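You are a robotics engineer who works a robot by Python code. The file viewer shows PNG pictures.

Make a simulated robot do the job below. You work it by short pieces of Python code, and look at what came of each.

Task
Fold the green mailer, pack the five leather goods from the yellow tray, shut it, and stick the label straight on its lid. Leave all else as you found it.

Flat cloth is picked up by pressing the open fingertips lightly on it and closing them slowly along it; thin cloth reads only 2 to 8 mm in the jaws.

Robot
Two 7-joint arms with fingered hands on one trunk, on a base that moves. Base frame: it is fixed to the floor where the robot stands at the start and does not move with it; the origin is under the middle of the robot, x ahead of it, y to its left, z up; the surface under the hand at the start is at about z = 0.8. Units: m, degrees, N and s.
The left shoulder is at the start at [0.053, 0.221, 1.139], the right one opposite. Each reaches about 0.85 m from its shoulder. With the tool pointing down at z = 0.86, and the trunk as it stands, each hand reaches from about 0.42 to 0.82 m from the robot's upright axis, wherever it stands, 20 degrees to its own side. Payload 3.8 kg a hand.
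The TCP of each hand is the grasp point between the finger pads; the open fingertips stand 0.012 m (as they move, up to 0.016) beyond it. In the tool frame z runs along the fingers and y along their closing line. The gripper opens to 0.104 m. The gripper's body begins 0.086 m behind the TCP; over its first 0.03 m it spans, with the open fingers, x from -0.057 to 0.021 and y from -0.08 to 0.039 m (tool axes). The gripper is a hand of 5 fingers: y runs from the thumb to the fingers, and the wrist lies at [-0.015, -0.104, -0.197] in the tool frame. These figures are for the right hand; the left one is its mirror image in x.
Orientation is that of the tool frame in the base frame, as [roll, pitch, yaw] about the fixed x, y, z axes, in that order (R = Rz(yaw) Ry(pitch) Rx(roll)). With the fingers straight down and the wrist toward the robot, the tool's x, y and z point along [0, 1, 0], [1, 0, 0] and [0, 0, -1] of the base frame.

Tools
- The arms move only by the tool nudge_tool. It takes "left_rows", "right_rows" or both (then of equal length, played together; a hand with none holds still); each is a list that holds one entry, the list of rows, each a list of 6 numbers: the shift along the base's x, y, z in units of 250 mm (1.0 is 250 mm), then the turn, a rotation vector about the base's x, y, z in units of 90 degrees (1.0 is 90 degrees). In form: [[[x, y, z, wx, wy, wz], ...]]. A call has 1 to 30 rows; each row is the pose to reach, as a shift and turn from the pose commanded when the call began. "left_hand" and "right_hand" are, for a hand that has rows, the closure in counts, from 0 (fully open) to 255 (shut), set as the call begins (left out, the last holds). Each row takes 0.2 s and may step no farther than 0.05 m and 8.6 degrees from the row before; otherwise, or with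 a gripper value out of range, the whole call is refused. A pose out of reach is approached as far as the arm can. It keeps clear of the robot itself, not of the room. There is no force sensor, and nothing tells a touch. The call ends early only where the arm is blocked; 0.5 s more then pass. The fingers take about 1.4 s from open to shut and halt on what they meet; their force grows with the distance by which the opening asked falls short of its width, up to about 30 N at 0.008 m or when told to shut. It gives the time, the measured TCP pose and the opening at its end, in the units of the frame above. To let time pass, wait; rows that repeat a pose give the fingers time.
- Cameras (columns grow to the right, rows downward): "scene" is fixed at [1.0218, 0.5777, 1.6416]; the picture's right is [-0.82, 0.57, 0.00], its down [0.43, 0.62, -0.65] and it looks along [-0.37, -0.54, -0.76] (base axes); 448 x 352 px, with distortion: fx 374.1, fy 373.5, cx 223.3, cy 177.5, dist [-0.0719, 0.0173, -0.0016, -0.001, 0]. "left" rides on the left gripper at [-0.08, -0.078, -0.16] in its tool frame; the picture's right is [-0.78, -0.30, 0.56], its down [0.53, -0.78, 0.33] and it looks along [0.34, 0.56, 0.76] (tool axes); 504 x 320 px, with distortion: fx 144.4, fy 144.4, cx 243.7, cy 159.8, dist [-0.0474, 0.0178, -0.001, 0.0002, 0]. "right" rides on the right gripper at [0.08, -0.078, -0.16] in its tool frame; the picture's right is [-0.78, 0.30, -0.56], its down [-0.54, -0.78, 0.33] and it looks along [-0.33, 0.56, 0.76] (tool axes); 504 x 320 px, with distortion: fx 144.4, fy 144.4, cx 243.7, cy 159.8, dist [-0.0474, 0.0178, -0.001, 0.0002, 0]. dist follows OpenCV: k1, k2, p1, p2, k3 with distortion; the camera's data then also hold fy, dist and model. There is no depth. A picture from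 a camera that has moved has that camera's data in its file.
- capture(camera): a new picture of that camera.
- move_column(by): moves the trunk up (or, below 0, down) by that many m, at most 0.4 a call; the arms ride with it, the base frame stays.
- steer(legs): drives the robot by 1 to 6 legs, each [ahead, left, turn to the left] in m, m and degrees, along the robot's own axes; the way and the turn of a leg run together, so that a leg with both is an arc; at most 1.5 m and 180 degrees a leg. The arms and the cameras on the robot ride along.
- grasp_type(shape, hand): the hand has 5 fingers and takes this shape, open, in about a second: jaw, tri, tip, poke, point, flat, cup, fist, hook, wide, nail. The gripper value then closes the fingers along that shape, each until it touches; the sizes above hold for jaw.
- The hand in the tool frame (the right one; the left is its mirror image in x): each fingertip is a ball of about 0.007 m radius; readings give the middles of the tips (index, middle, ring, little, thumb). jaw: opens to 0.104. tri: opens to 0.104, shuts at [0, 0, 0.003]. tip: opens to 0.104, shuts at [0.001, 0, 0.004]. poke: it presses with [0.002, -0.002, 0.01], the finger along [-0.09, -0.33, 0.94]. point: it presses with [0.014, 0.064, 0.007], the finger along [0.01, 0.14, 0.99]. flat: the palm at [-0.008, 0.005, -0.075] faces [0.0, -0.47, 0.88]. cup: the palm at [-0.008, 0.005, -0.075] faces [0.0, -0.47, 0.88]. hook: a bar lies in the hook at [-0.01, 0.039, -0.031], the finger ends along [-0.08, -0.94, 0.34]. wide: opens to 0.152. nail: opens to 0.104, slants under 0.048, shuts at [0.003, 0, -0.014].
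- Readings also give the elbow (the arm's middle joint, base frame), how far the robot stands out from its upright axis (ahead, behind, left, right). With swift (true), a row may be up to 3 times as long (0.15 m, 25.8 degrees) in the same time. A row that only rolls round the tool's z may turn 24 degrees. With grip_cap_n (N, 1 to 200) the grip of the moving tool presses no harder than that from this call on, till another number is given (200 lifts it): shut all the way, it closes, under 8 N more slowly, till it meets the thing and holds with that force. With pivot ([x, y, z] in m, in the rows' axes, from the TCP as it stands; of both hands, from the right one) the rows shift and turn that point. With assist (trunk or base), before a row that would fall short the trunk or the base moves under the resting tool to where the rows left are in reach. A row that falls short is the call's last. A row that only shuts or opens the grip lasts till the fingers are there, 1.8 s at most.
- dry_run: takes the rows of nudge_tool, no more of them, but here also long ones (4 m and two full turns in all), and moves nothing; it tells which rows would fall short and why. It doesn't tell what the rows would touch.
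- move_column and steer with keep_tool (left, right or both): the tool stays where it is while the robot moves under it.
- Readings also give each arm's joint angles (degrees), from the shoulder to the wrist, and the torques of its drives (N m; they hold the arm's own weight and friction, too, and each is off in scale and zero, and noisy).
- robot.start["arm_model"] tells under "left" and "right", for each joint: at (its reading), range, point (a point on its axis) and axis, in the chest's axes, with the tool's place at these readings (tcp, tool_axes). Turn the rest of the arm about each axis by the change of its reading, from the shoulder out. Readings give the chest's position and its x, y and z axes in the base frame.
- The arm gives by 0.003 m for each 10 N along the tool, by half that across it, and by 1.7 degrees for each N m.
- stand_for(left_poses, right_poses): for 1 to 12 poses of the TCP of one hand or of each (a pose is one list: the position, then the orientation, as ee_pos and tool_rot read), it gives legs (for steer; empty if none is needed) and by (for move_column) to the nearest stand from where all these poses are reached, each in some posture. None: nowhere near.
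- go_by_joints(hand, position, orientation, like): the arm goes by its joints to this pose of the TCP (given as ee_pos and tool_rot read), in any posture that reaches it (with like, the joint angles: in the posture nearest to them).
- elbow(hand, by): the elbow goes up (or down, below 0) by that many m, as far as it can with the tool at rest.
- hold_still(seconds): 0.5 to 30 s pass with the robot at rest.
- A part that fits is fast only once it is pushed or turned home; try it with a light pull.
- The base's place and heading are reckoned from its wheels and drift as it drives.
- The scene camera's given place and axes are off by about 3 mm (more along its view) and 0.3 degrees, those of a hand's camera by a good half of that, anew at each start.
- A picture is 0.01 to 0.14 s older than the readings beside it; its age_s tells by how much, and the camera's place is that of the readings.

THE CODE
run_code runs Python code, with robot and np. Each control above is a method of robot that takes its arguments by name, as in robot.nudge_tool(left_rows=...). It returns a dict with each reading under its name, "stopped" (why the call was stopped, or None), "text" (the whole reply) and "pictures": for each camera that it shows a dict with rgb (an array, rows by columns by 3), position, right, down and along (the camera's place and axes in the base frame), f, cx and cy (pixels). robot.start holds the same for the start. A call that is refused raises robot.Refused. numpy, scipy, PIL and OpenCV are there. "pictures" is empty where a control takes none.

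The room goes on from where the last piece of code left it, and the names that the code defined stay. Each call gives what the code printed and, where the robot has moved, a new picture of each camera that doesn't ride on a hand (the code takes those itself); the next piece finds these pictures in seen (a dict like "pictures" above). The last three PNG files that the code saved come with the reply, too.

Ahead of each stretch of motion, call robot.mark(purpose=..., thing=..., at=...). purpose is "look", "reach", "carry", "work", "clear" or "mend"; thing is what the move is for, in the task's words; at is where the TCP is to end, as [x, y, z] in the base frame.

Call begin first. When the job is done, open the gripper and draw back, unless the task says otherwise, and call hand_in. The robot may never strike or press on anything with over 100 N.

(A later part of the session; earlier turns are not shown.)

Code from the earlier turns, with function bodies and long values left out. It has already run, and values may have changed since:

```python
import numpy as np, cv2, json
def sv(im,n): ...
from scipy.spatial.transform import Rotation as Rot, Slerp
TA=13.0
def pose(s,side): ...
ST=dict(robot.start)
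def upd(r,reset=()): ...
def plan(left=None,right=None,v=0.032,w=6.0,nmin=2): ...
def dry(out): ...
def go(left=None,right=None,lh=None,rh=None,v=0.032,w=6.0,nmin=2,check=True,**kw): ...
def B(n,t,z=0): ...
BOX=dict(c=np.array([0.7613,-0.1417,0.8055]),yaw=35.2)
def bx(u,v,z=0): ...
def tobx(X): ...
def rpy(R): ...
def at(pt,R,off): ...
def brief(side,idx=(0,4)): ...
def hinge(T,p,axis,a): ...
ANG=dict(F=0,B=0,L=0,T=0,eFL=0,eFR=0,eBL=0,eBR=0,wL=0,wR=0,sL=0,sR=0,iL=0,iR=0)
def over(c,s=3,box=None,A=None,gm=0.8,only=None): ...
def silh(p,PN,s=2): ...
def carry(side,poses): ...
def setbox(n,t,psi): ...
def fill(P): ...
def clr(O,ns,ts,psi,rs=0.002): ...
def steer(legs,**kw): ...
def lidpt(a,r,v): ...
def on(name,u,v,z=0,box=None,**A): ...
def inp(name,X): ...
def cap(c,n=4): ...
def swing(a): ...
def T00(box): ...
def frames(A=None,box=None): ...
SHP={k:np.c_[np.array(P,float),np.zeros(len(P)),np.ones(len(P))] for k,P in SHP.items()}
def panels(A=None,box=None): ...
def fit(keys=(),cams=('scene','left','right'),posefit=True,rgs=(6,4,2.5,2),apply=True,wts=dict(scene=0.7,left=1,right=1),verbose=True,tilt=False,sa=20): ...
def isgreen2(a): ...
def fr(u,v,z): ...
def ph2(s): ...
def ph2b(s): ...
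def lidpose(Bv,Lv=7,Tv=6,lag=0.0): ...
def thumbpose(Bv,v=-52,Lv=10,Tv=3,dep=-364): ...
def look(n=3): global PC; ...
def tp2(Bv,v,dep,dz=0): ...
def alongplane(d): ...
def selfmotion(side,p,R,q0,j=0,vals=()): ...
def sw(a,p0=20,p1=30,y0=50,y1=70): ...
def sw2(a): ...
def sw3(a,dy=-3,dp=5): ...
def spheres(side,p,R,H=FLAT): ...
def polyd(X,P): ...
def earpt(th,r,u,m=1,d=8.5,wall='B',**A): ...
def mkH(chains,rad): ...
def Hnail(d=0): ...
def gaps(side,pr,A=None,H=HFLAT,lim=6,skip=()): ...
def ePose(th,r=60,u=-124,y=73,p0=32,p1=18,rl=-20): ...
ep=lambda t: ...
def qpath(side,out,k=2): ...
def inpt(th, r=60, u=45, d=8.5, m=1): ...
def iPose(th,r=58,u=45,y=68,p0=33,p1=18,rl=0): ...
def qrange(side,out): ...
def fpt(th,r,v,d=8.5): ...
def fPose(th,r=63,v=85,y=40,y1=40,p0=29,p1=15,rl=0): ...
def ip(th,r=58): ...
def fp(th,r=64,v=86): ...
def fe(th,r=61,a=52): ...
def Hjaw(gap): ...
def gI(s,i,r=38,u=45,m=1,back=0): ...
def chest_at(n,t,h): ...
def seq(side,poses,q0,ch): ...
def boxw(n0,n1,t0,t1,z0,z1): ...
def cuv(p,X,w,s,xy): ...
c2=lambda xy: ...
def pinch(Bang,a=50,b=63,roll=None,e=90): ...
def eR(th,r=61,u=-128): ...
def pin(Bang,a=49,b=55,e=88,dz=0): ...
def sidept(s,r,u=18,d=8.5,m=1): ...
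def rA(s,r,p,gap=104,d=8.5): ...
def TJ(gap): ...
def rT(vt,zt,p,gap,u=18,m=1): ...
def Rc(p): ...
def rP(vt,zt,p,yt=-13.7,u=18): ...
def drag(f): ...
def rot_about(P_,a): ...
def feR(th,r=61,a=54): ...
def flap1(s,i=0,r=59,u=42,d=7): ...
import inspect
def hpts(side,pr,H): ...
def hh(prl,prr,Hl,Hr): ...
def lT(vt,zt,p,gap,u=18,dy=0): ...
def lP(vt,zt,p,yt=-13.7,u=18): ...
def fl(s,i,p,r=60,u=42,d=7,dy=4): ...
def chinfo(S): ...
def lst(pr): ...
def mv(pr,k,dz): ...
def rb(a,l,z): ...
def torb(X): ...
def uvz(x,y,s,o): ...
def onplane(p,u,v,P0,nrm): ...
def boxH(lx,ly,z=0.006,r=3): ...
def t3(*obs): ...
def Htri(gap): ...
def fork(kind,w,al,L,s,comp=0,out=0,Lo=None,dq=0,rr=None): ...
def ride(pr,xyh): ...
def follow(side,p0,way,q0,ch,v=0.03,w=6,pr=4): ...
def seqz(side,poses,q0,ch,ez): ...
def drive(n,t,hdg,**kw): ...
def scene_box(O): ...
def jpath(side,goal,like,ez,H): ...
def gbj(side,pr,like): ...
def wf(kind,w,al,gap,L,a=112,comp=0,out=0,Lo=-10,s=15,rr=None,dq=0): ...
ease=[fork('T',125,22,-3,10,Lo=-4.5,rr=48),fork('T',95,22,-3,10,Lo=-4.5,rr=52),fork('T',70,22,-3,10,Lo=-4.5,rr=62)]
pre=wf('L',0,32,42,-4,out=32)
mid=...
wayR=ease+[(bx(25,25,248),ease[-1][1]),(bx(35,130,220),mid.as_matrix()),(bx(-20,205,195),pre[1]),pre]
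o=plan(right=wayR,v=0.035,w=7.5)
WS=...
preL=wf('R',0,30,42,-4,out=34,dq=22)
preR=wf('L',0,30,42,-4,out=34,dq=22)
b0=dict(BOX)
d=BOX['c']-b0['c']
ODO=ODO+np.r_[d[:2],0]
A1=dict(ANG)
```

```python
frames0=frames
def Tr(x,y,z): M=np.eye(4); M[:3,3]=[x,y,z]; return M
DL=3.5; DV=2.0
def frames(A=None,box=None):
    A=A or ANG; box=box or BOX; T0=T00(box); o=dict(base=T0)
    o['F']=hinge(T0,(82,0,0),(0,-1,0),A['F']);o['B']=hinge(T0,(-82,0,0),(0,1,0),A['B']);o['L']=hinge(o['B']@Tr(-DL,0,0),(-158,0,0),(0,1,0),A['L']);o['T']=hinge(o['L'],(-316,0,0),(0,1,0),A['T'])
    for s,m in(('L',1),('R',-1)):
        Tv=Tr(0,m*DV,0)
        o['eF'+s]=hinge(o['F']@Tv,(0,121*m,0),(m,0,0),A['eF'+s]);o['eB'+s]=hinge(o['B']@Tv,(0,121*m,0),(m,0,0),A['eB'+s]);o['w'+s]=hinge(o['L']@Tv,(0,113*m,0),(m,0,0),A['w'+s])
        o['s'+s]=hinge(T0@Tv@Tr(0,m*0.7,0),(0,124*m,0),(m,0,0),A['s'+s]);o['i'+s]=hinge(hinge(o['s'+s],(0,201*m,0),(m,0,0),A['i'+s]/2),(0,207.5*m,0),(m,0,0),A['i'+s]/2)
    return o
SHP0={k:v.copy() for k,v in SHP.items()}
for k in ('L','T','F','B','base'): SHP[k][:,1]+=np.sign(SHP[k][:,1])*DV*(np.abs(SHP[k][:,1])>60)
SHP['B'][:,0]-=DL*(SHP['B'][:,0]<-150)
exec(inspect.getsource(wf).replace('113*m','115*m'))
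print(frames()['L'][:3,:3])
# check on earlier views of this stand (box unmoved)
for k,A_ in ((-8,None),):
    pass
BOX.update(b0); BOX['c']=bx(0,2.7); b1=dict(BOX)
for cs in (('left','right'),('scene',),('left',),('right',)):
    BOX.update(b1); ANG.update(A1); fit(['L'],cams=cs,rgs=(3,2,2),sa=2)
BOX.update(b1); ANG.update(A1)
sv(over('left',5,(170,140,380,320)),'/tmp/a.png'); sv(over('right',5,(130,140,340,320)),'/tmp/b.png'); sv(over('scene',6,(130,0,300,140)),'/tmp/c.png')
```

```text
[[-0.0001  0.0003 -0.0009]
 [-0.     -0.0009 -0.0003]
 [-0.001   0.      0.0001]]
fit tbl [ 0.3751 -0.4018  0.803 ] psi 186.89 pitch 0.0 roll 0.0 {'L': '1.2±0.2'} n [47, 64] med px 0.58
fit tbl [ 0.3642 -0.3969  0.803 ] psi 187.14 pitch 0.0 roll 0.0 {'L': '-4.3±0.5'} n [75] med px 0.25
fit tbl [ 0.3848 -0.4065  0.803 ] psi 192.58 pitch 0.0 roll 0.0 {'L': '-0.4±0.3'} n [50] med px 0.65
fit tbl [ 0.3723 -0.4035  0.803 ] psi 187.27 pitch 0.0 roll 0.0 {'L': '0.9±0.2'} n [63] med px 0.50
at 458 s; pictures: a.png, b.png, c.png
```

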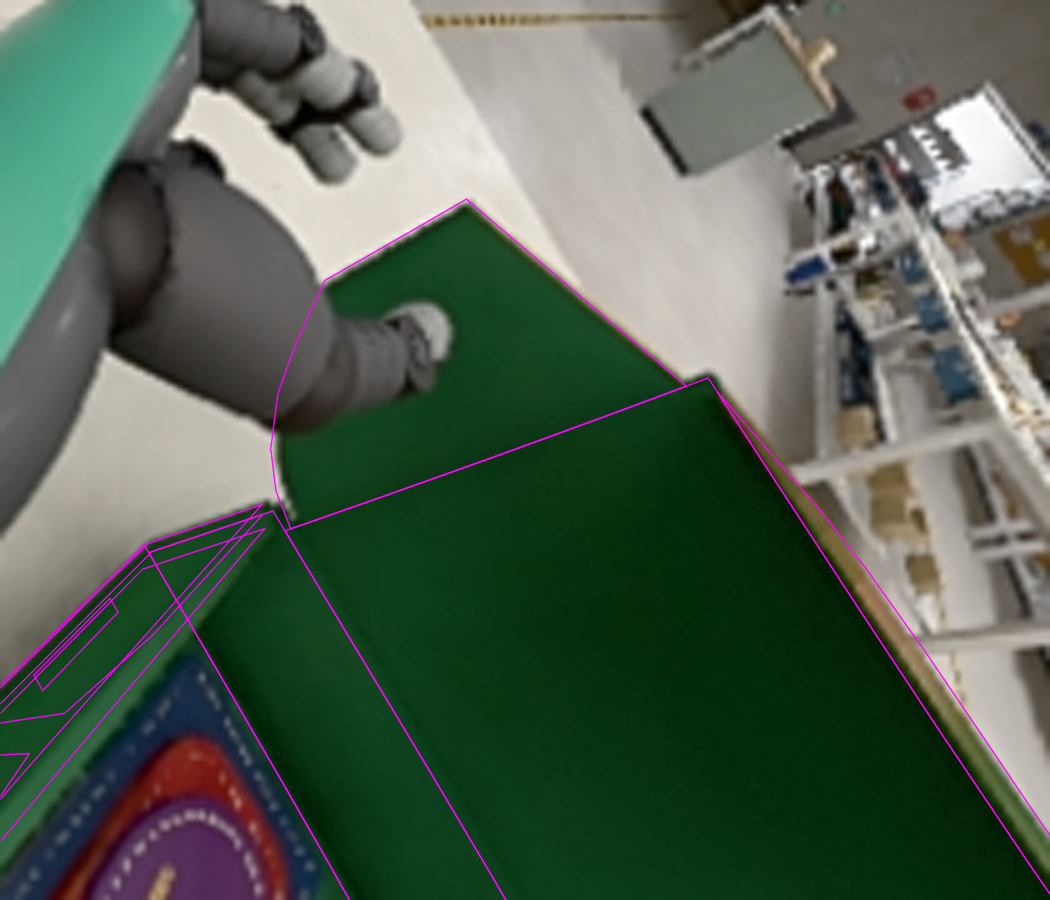

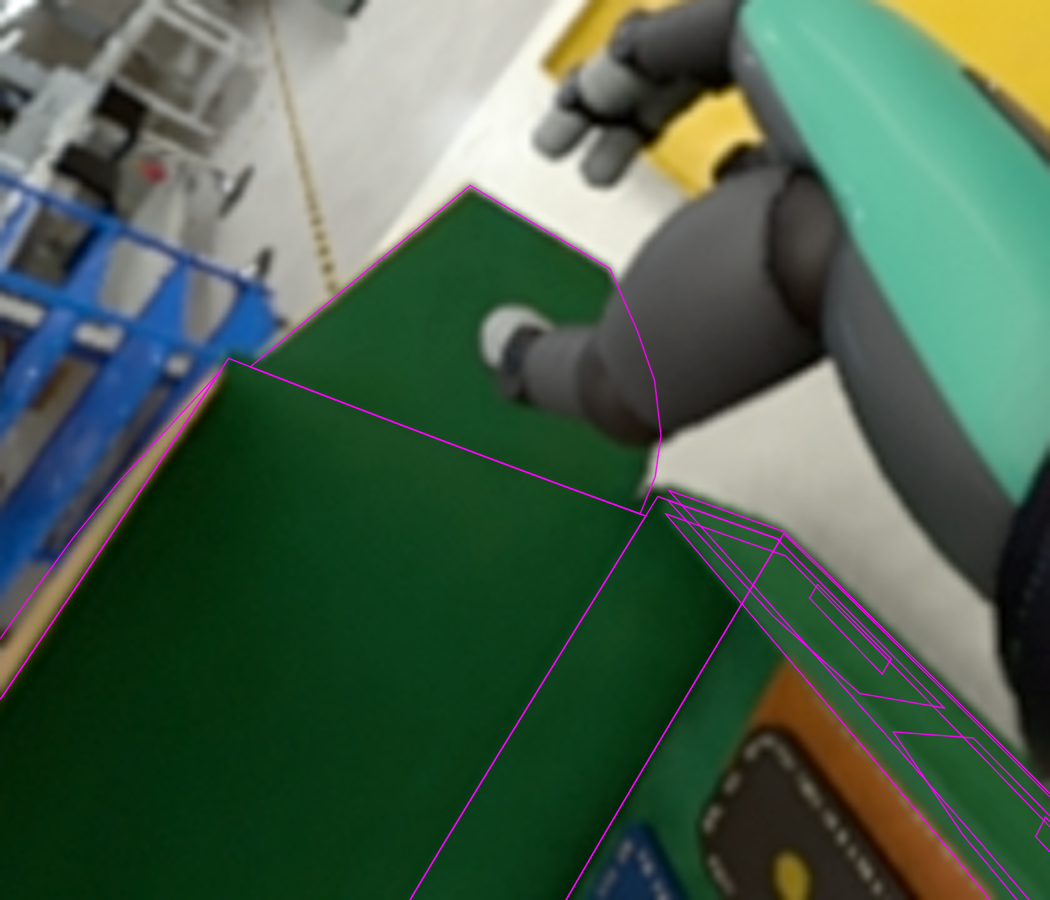

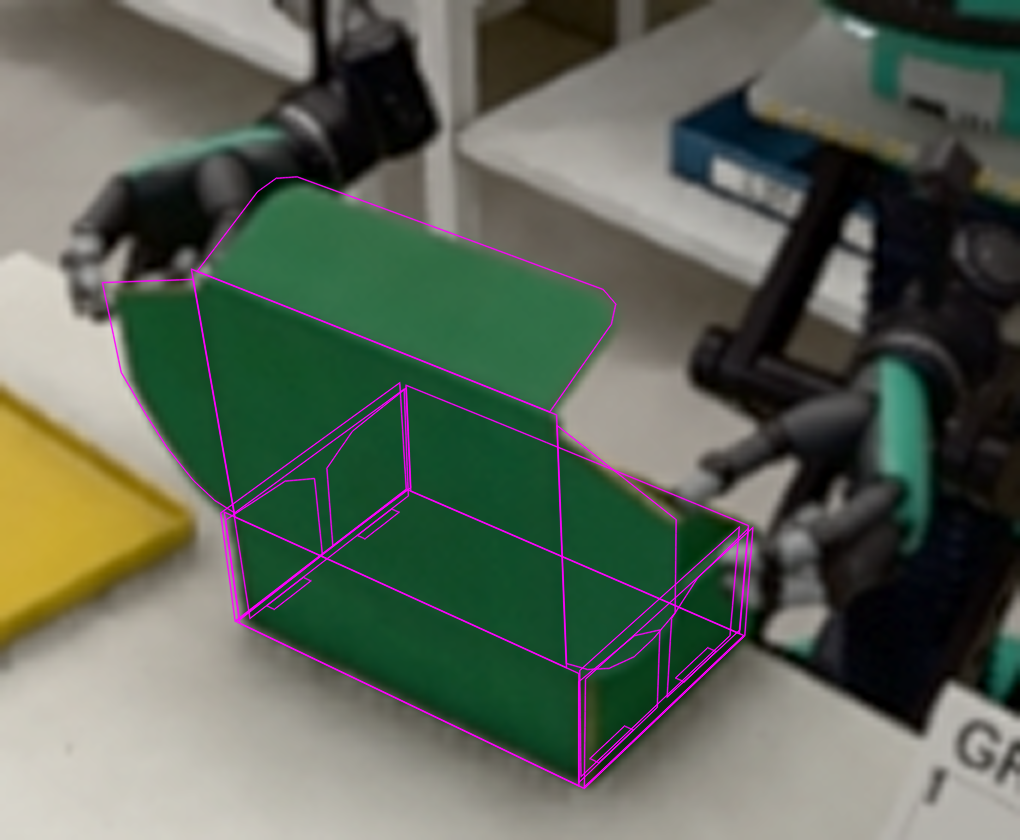

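```python
BOX.update(b1); ANG.update(A1); ANG.update(L=-3.3,T=70); look()
fit([],cams=('scene',),rgs=(4,3,2)); d=BOX['c']-b1['c']; ODO=ODO+np.r_[d[:2],0]; BOX.update(b1); look(); print(d,ODO)
hd=BOX['yaw']-180; L0=-3.0
brief('right',(0,1,4)); brief('left',(0,1,4))
print(tobx(pose(ST,'right')[0]),tobx(pose(ST,'left')[0]))
WS=[(0,30,42,L0,0,30,None),(0,30,42,L0,0,4,None),(8,17,42,L0,1,0,None),(19,12,30,-3,2,0,None),(28,11,20,-2,2,0,None),(38,10,12,-1,2,0,None),(55,14,12,0,2,0,54),(72,22,26,2,2,0,52),(92,30,42,4,2,0,48),(92,38,42,20,2,0,47),(92,45,42,35,2,0,46),(92,48,42,50,2,0,46)]
PR_={k:[wf(k,w,al,gp_,L,comp=c_,out=o_,rr=rr) for w,al,gp_,L,c_,o_,rr in WS] for k in 'LR'}
for (w,al,gp_,L,c_,o_,rr),a_,b_ in zip(WS,PR_['L'],PR_['R']):
    print(w,L,tobx(a_[0]).round(0),gaps('right',a_,dict(ANG,L=L,wL=w,wR=w),H=Htri(gp_),lim=14),hh(b_,a_,Htri(gp_),Htri(gp_)))
dry(plan(right=PR_['L'],left=PR_['R'],v=0.03,w=7))
sv(over('scene',6,(130,0,300,140)),'/tmp/c.png')
```

```text
fit tbl [ 0.3648 -0.3971  0.803 ] psi 186.94 pitch 0.0 roll 0.0 {} n [76] med px 0.29
[-0.0012  0.005   0.    ] [ 0.0024 -0.004  -0.2241]
right z 0.9917 err [-1.6 -1.2 -1. ] deg 0.3 F [-4.  -8.6 17.1] tips [[8.3, 27.7, 4.4], [-8.1, 27.8, 3.7], [0.2, -29.7, 3.4]]
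left z 0.9928 err [-1.  -0.3  0.1] deg 0.3 F [-9.4  3.2 16.2] tips [[-8.8, 27.7, 3.5], [9.6, 28.5, 4.5], [0.3, -28.8, 3.0]]
[-65.9936 186.0522 188.7   ] [ -66.9095 -190.9077  189.8   ]
0 -3.0 [-88. 186. 192.] {'wL': '6@t3.0'} (np.float64(305.2), 'P2.0', 'P2.0')
0 -3.0 [-88. 160. 192.] {'wL': '2@m2.5'} (np.float64(253.2), 'P2.0', 'P2.0')
8 -3.0 [-85. 155. 191.] {'L': '9@t3.0', 'wL': '-1@m2.2'} (np.float64(141.9), 'P2.0', 'P2.0')
19 -3 [-75. 156. 191.] {'wL': '-2@m2.2'} (np.float64(106.5), 'P2.0', 'P2.0')
28 -2 [-65. 156. 191.] {'wL': '-2@m2.2'} (np.float64(98.7), 'P2.0', 'P2.0')
38 -1 [-53. 153. 191.] {'wL': '-2@m2.2'} (np.float64(85.0), 'P2.0', 'P2.0')
55 0 [-37. 139. 193.] {'wL': '-1@m3.0'} (np.float64(87.5), 'P2.0', 'P2.0')
72 2 [-22. 120. 192.] {'wL': '-1@m3.0'} (np.float64(110.4), 'P2.0', 'P2.0')
92 4 [-10.  97. 192.] {'wL': '-1@i3.0'} (np.float64(127.5), 'P2.0', 'P2.0')
92 20 [ 19. 100. 173.] {'wL': '-1@i3.0'} (np.float64(137.3), 't3.0', 't3.0')
92 35 [ 41. 103. 150.] {'wL': '-1@i3.0'} (np.float64(146.7), 't3.0', 't3.0')
92 50 [ 56. 104. 121.] {'F': '12@l2.0', 'T': '7@t1.8', 'eFL': '14@l2.0', 'wL': '-1@i3.0', 'sL': '10@l2.0'} (np.float64(151.1), 't3.0', 't3.0')
dry(13 rows): every row is in reach
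at 458 s; pictures: scene, c.png
```

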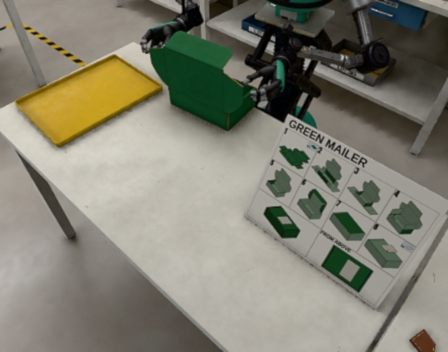

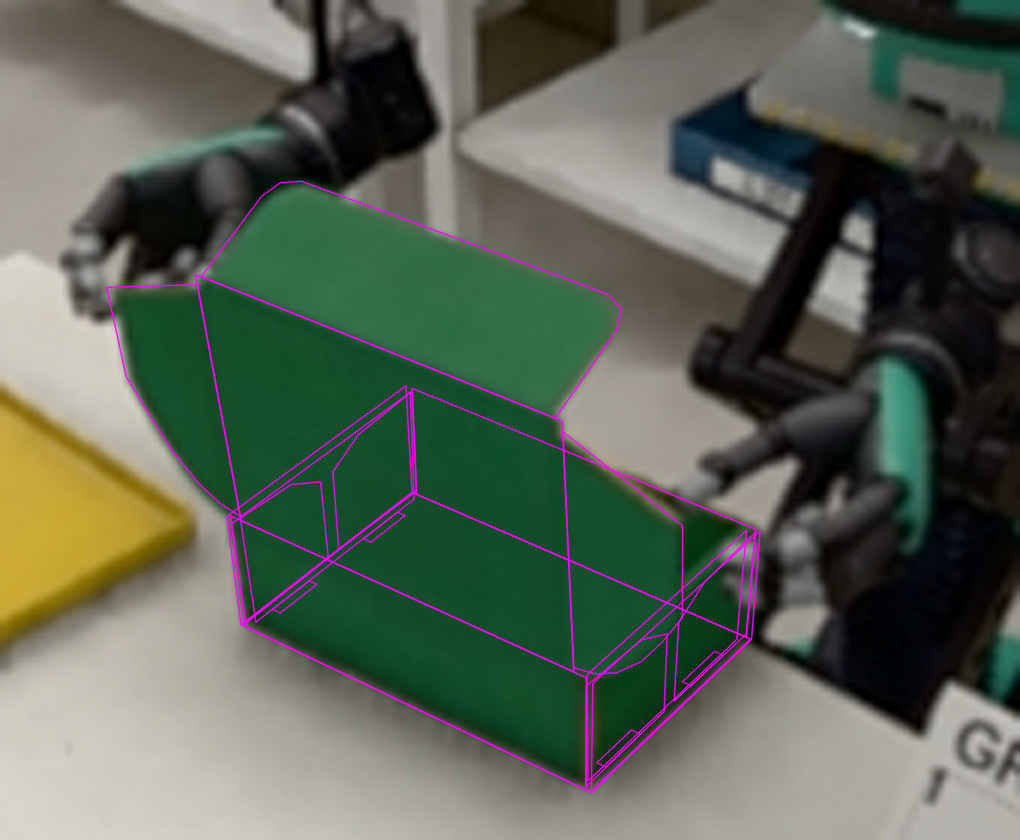

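```python
robot.mark(purpose='reach',thing='green mailer: lid wings',at=list(map(float,PR_['L'][1][0])))
s0={k:wf(k,0,30,42,L0,out=22,dq=-1) for k in 'LR'}
go(right=[s0['L'],PR_['L'][1]],left=[s0['R'],PR_['R'][1]],v=0.014,check=False)
brief('right',(0,1,4)); brief('left',(0,1,4)); look()
sv(over('left',6,(170,110,340,270)),'/tmp/a.png'); sv(over('right',6,(150,110,320,270)),'/tmp/b.png'); sv(over('scene',6,(130,0,300,140)),'/tmp/c.png')
```

```text
right z 0.9952 err [-0.6  0.3  0.6] deg 0.4 F [ 1.4 -3.8 16.3] tips [[8.3, 27.7, 4.4], [-8.1, 27.8, 3.7], [0.2, -29.7, 3.4]]
left z 0.9959 err [-0.4  0.   1.3] deg 0.3 F [ 0.4  3.1 16.4] tips [[-8.8, 27.7, 3.5], [9.6, 28.5, 4.5], [0.3, -28.8, 3.0]]
at 459 s; pictures: scene, a.png, b.png, c.png
```

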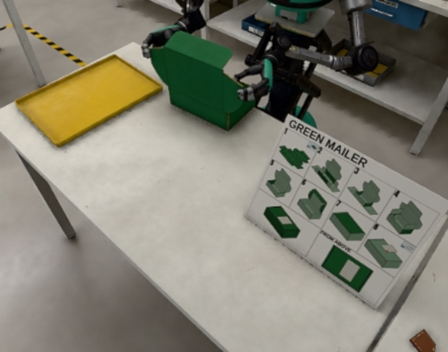

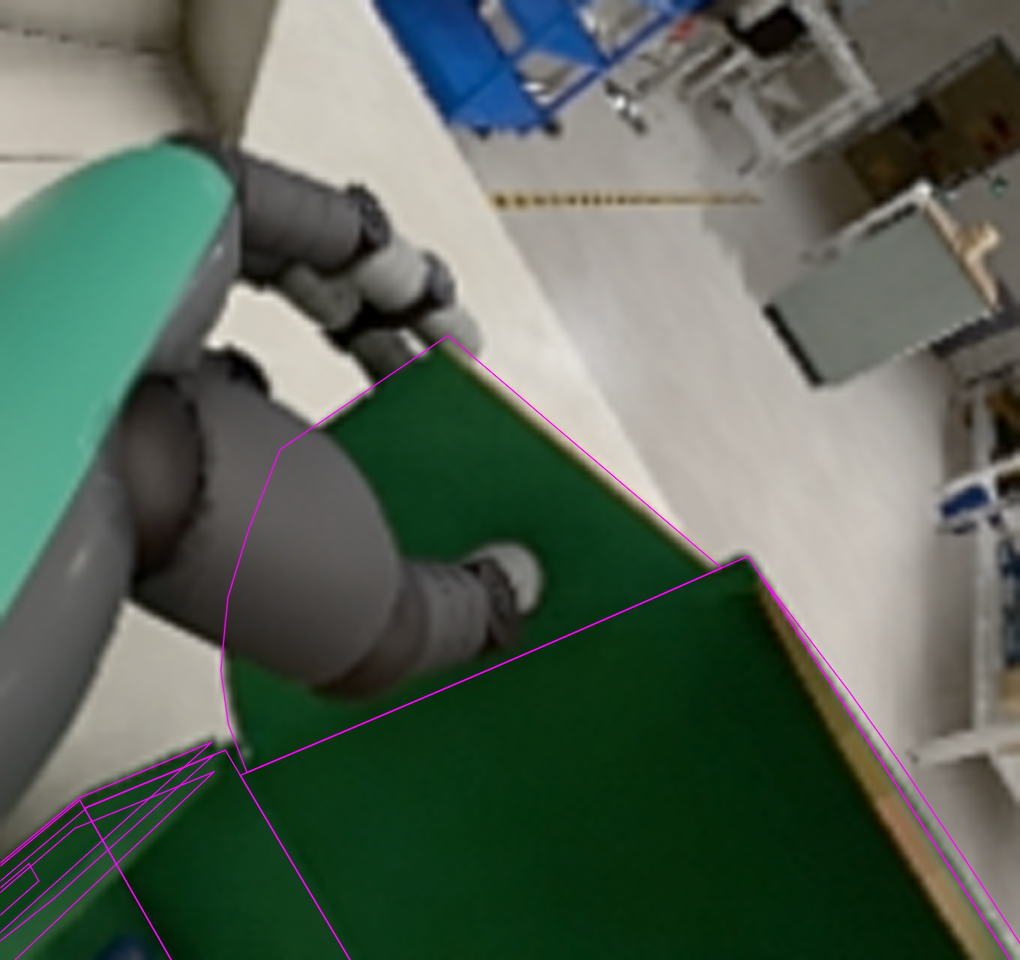

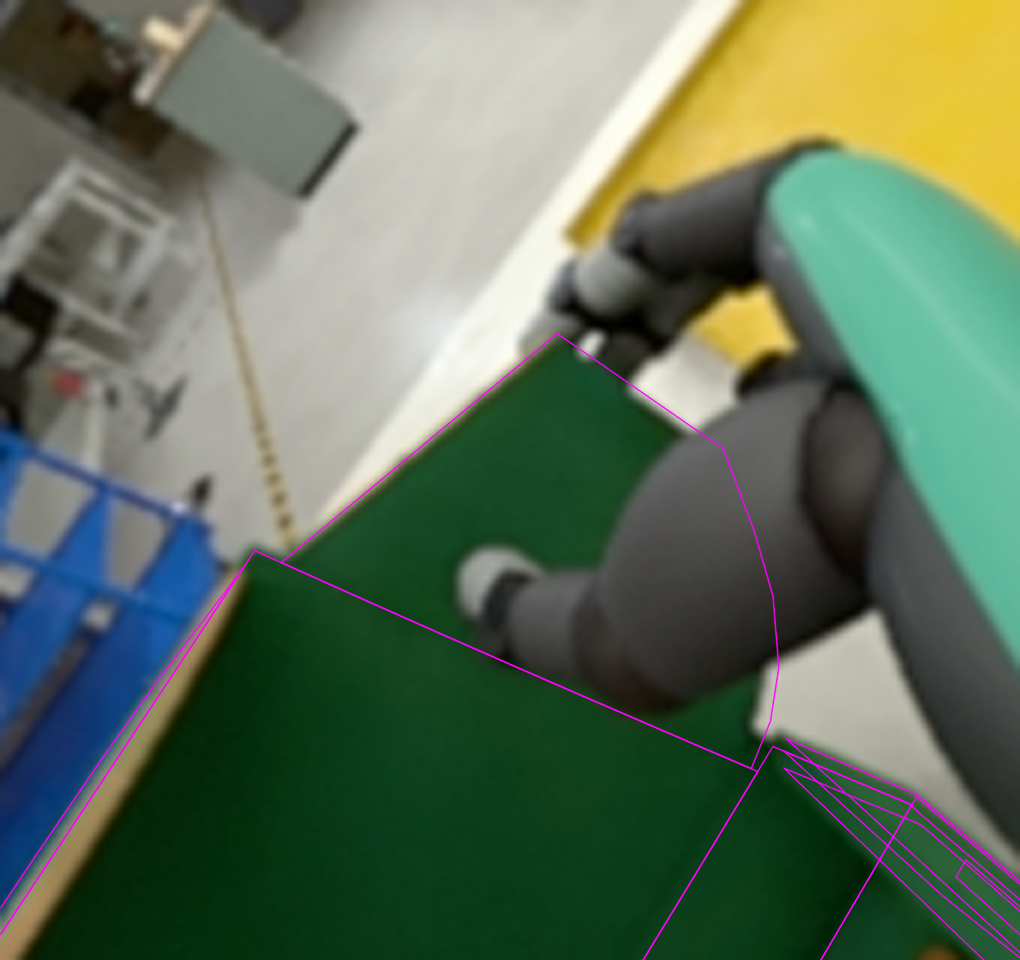

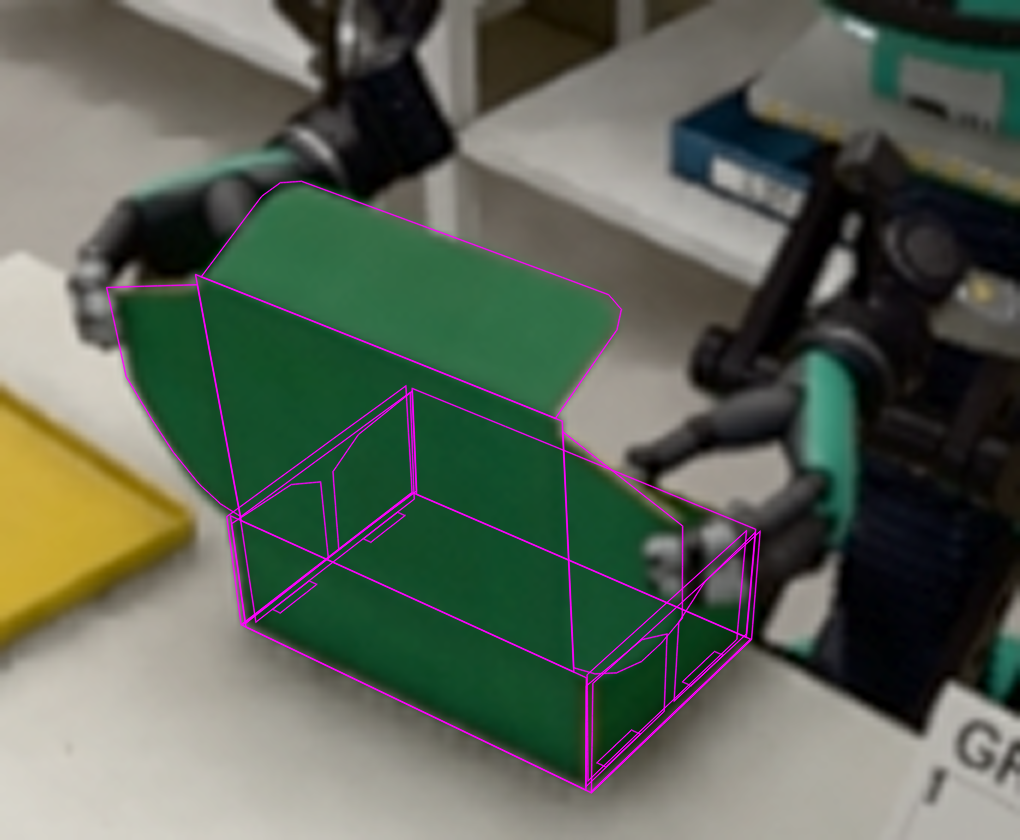

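```python
def both(w,al,gp_,L,comp,rr=None,a=106,**kw): return {'right':wf('L',w,al,gp_,L,a=a,comp=comp,rr=rr,**kw),'left':wf('R',w,al,gp_,L,a=a,comp=comp,rr=rr,**kw)}
def go2(ps,gap=None,v=0.008,w=4,nmin=2,**kw):
    c=None if gap is None else int(round(255*(1-gap/104)))
    return go(left=[p_['left'] for p_ in ps],right=[p_['right'] for p_ in ps],lh=c,rh=c,v=v,w=w,nmin=nmin,check=False,**kw)
robot.mark(purpose='work',thing='green mailer: lid wings',at=list(map(float,PR_['L'][8][0])))
go2([both(0,26,42,L0,-1),both(8,17,42,L0,3)],grip_cap_n=200)
brief('right',(0,1,4)); brief('left',(0,1,4))
go2([both(19,12,30,-3,3.5)],gap=30)
brief('right',(0,1,4)); brief('left',(0,1,4)); look()
ANG.update(L=-2,wL=18,wR=18); fit(['L','wL','wR'],posefit=False,rgs=(6,4,2.5),sa=12)
sv(over('left',4,(130,80,380,320)),'/tmp/a.png'); sv(over('right',4,(110,80,360,320)),'/tmp/b.png'); sv(over('scene',6,(130,0,300,140)),'/tmp/c.png')
```

```text
right z 0.9869 err [ 1.   0.3 -1.1] deg 0.2 F [ 5.1  2.4 16.4] tips [[9.4, 28.9, 4.0], [-9.0, 28.4, 5.0], [0.2, -29.7, 3.4]]
left z 0.9886 err [0.2 1.2 0.6] deg 0.1 F [ 1.3  1.5 17.1] tips [[-9.7, 29.6, 4.0], [8.9, 28.9, 4.5], [0.3, -28.8, 3.0]]
right z 0.9902 err [-1.2  1.   2. ] deg 0.3 F [ 5.2  2.2 13.7] tips [[8.4, 15.3, 2.1], [-9.0, 14.9, 2.9], [0.8, -5.0, -1.5]]
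left z 0.9887 err [-0.6 -1.5  0.5] deg 0.2 F [ 5.9  0.7 14.6] tips [[-7.5, 15.8, 2.6], [8.9, 14.1, 2.1], [-1.2, -3.6, -1.5]]
fit tbl [ 0.3648 -0.4022  0.803 ] psi 186.97 pitch 0.0 roll 0.0 {'L': '-3.2±0.1', 'wL': '24.4±0.9', 'wR': '13.0±2.5'} n [66, 12, 24] med px 0.62
at 462 s; pictures: scene, a.png, b.png, c.png
```

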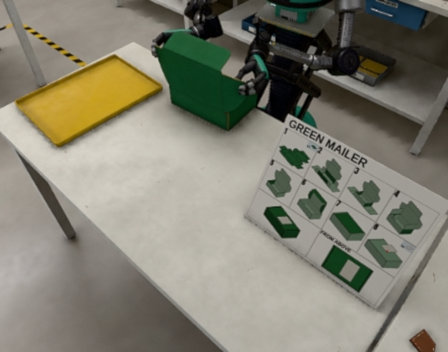

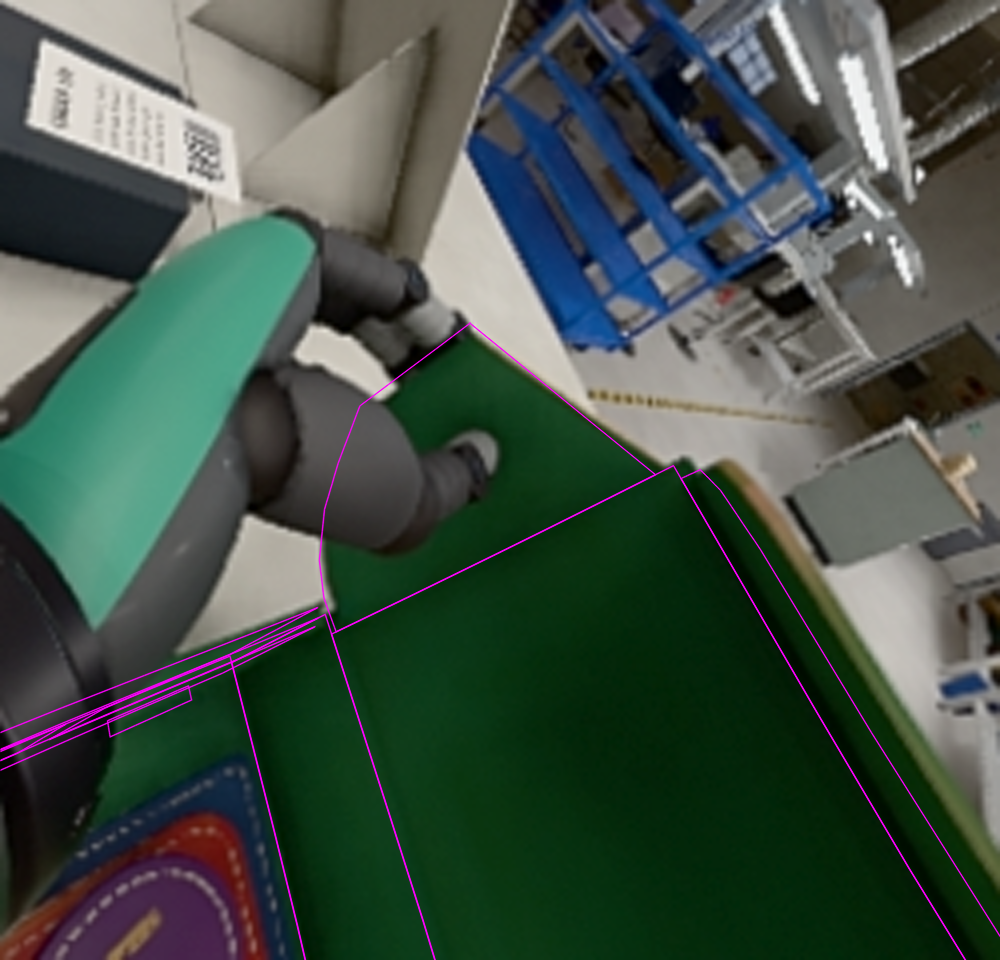

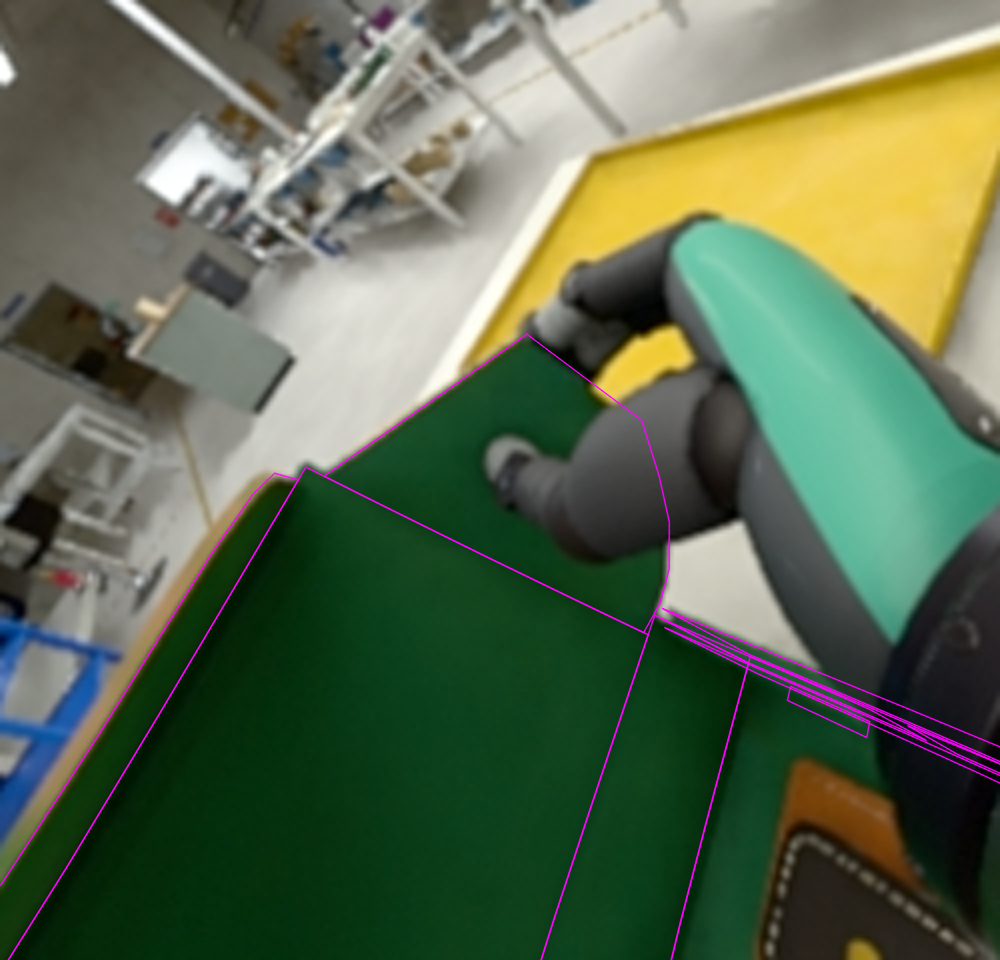

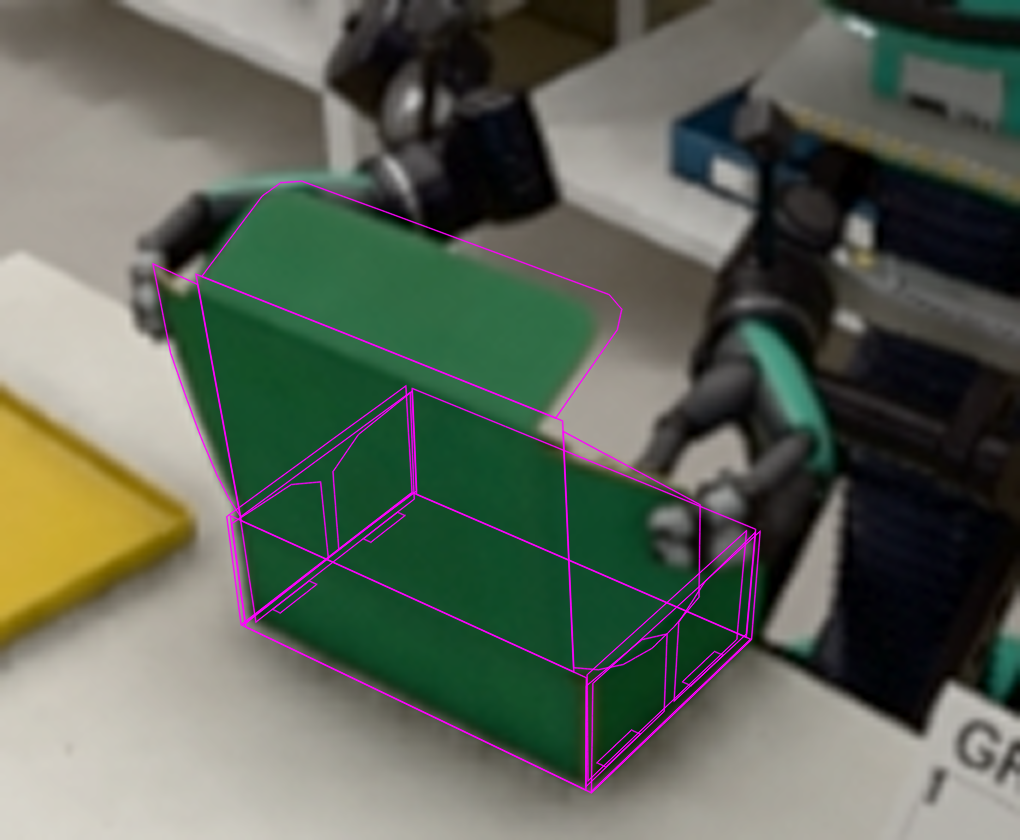

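```python
print({k:v for k,v in ST.items() if 'grip' in k or 'clos' in k or 'hand' in k or 'width' in k})
print([k for k in ST.keys()])
for init in ((-7,35,30),(-5,25,25)):
    BOX.update(b1); ANG.update(L=init[0],wL=init[1],wR=init[2],T=68); fit(['L','wL','wR','T'],posefit=True,rgs=(5,3,2),sa=10,wts=dict(scene=1.5,left=1,right=1))
sv(over('left',4,(130,80,380,320)),'/tmp/a.png'); sv(over('right',4,(110,80,360,320)),'/tmp/b.png'); sv(over('scene',7,(130,0,300,140)),'/tmp/c.png')
```

```text
{'right hand out of reach, approached as far as the arm can': 'row 1'}
['stopped', 'text', 't', 'left_ee_pos', 'left_tool_rot', 'left_finger_gap', 'left_shape', 'left_fingertips', 'left_joint angles', 'left_joint torques', 'left_elbow', 'right_ee_pos', 'right_tool_rot', 'right_finger_gap', 'right_shape', 'right_fingertips', 'right_joint angles', 'right_joint torques', 'right_elbow', 'trunk travel left (down, up)', 'robot x, y, heading', 'stands out', 'chest position', 'chest axes', 'pictures', 'arm_model', "right joints allow a turn about the tool's z of", "left joints allow a turn about the tool's z of", 'taken', 'right hand out of reach, approached as far as the arm can']
fit tbl [ 0.3638 -0.4001  0.803 ] psi 185.19 pitch 0.0 roll 0.0 {'L': '-8.2±0.4', 'wL': '25.3±0.9', 'wR': '29.6±1.6', 'T': '71.8±0.5'} n [75, 18, 20] med px 0.73
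fit tbl [ 0.3644 -0.3989  0.803 ] psi 184.35 pitch 0.0 roll 0.0 {'L': '-6.2±0.4', 'wL': '22.3±0.8', 'wR': '28.7±1.3', 'T': '73.2±0.5'} n [76, 23, 27] med px 0.62
at 462 s; pictures: a.png, b.png, c.png
```

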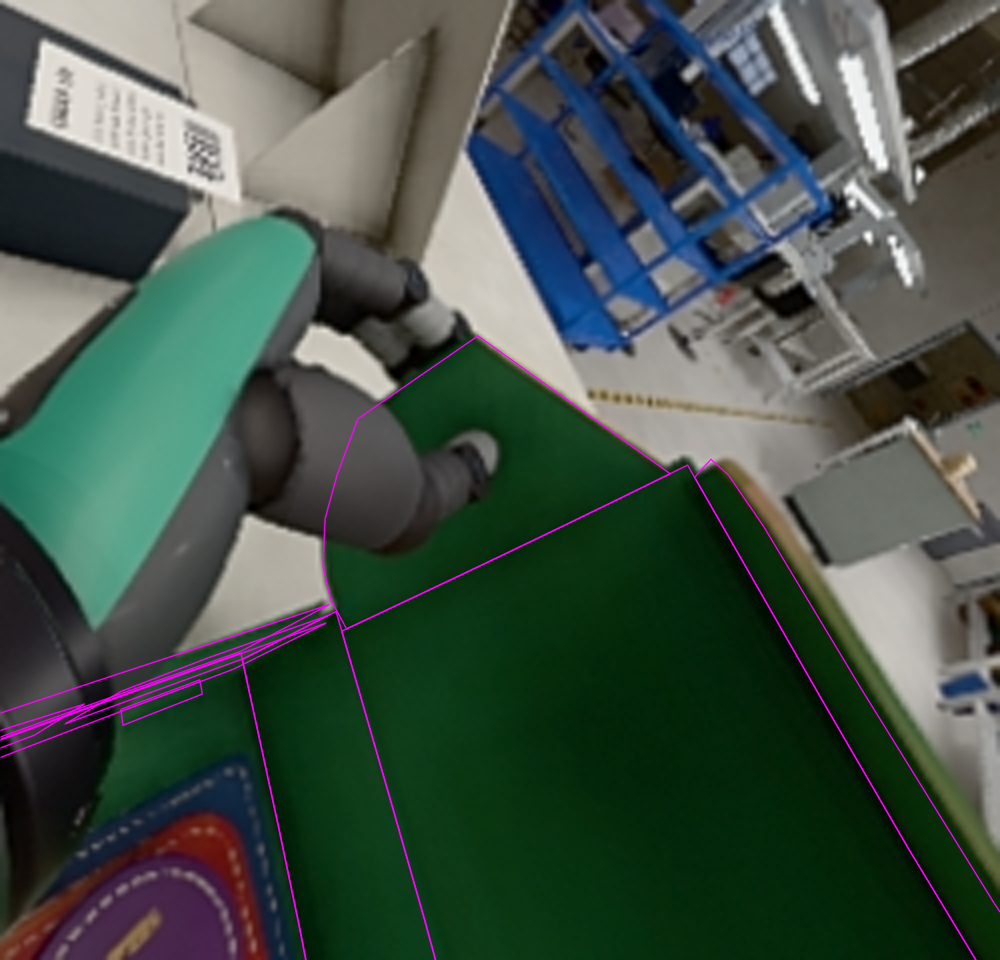

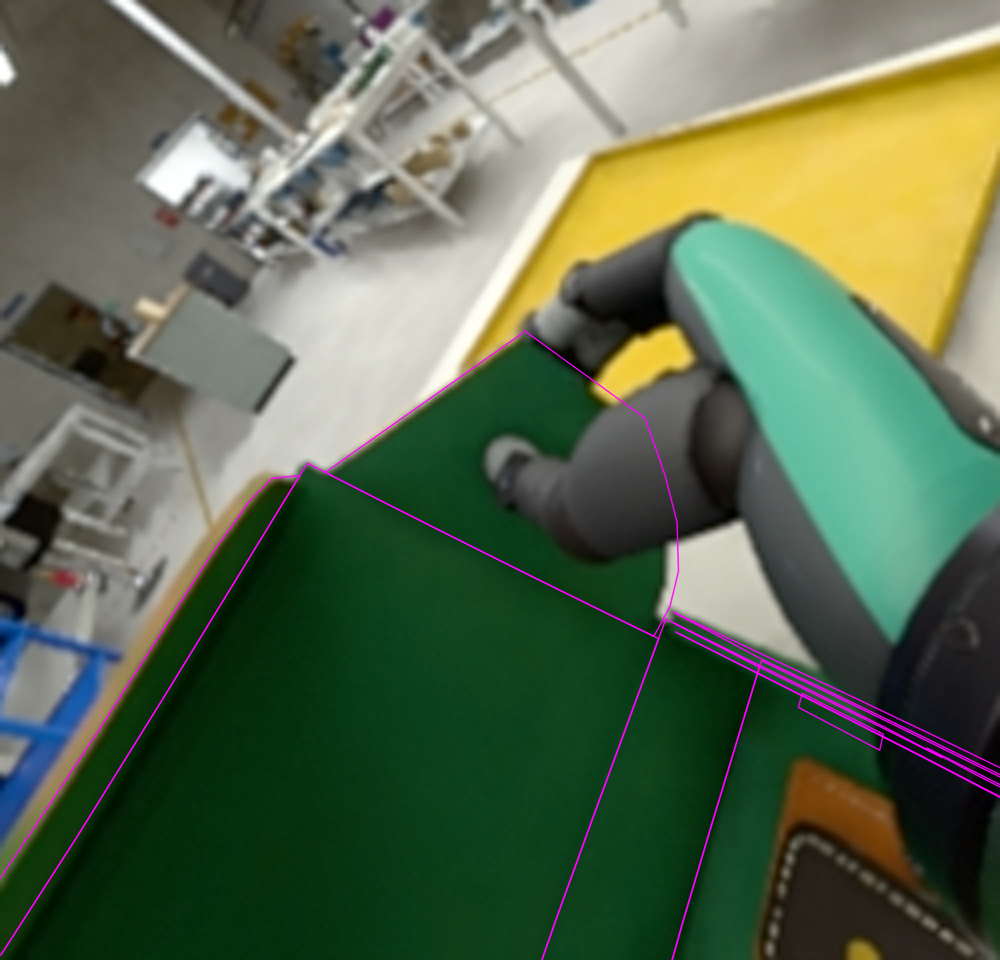

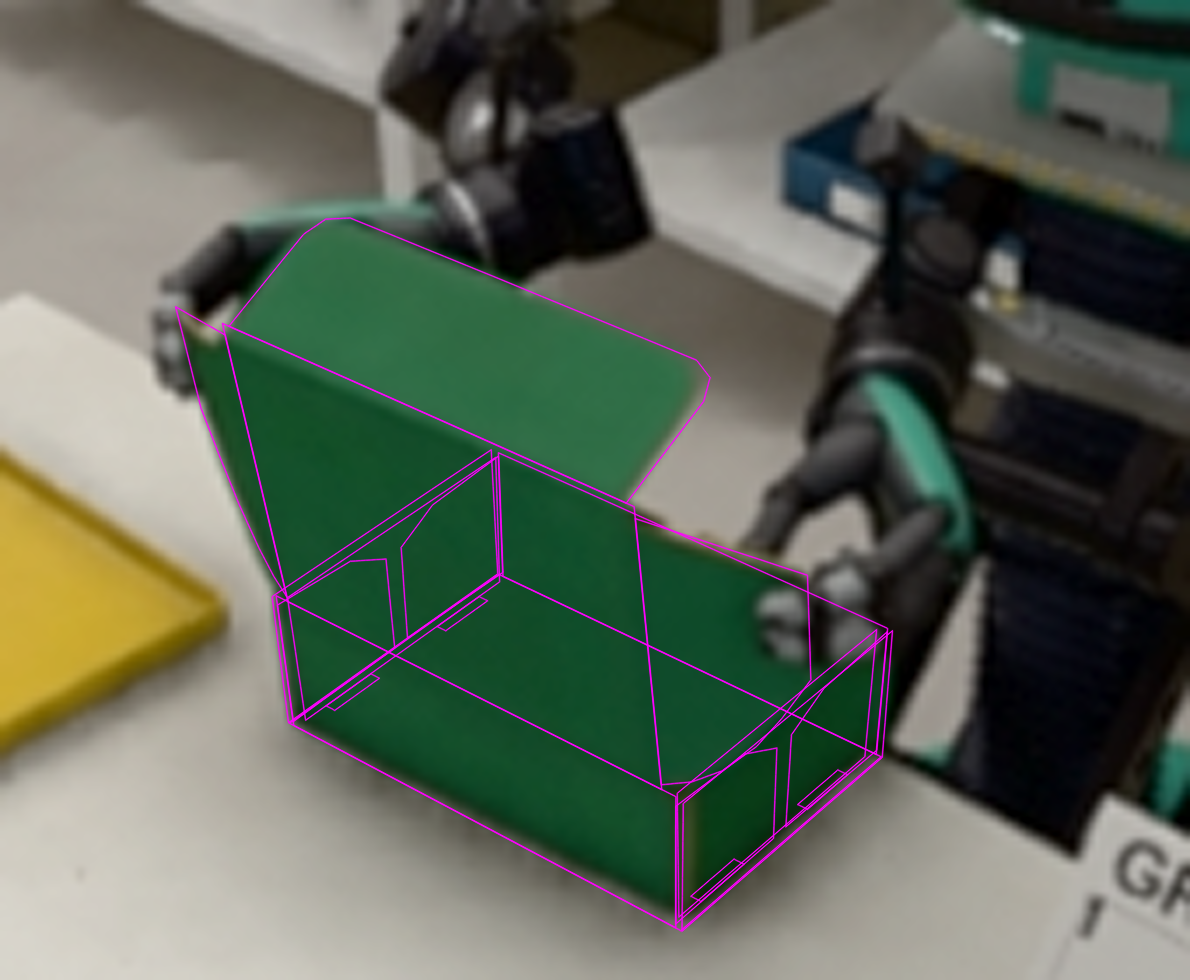

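```python
r=robot.capture(camera='right'); print([k for k in r.keys()]); 
if 'right_fingertips' in r: upd(r)
print(r['text'][:1500])
brief('right',(0,1,4)); brief('left',(0,1,4)); print(ST['right_finger_gap'],ST['left_finger_gap'],ST['t'])
```

```text
['stopped', 'text', 'taken', 'pictures']
taken
right z 0.9902 err [-1.2  1.   2. ] deg 0.3 F [ 5.2  2.2 13.7] tips [[8.4, 15.3, 2.1], [-9.0, 14.9, 2.9], [0.8, -5.0, -1.5]]
left z 0.9887 err [-0.6 -1.5  0.5] deg 0.2 F [ 5.9  0.7 14.6] tips [[-7.5, 15.8, 2.6], [8.9, 14.1, 2.1], [-1.2, -3.6, -1.5]]
0.0215 0.0199 461.9
at 462 s; pictures: none, as the robot has not moved
```

```python
BOX.update(b1); BOX['c']=(b1['c']+B(0.364,-0.4005,b1['c'][2]))/2; BOX['yaw']=186.2+TA; b2=dict(BOX); hd=BOX['yaw']-180
go2([both(30,11,16,-4,3),both(40,10,14,-2,3)],gap=14)
brief('right',(0,1,4)); brief('left',(0,1,4)); print(ST['right_finger_gap'],ST['left_finger_gap']); look()
ANG.update(L=-3,wL=40,wR=40,T=70); fit(['L','wL','wR'],posefit=True,rgs=(5,3,2),sa=10,wts=dict(scene=1.5,left=1,right=1))
sv(over('left',4,(130,80,380,320)),'/tmp/a.png'); sv(over('right',4,(110,80,360,320)),'/tmp/b.png'); sv(over('scene',7,(130,0,300,140)),'/tmp/c.png')
```

```text
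right z 0.9877 err [ 0.2 -1.  -0.8] deg 0.2 F [ 4.6  4.3 16.6] tips [[7.7, 14.7, 3.4], [-9.5, 12.0, 3.1], [0.7, -9.8, 3.0]]
left z 0.9878 err [-0.5 -0.4 -0.7] deg 0.2 F [ 6.6 -0.9 17.4] tips [[-8.6, 14.7, 4.0], [9.4, 12.3, 2.9], [0.1, -11.0, 1.9]]
0.0132 0.0142
fit tbl [ 0.3553 -0.405   0.803 ] psi 186.26 pitch 0.0 roll 0.0 {'L': '-2.4±0.1', 'wL': '38.4±0.8', 'wR': '33.9±1.0'} n [82, 20, 14] med px 0.47
at 464 s; pictures: scene, a.png, b.png, c.png
```

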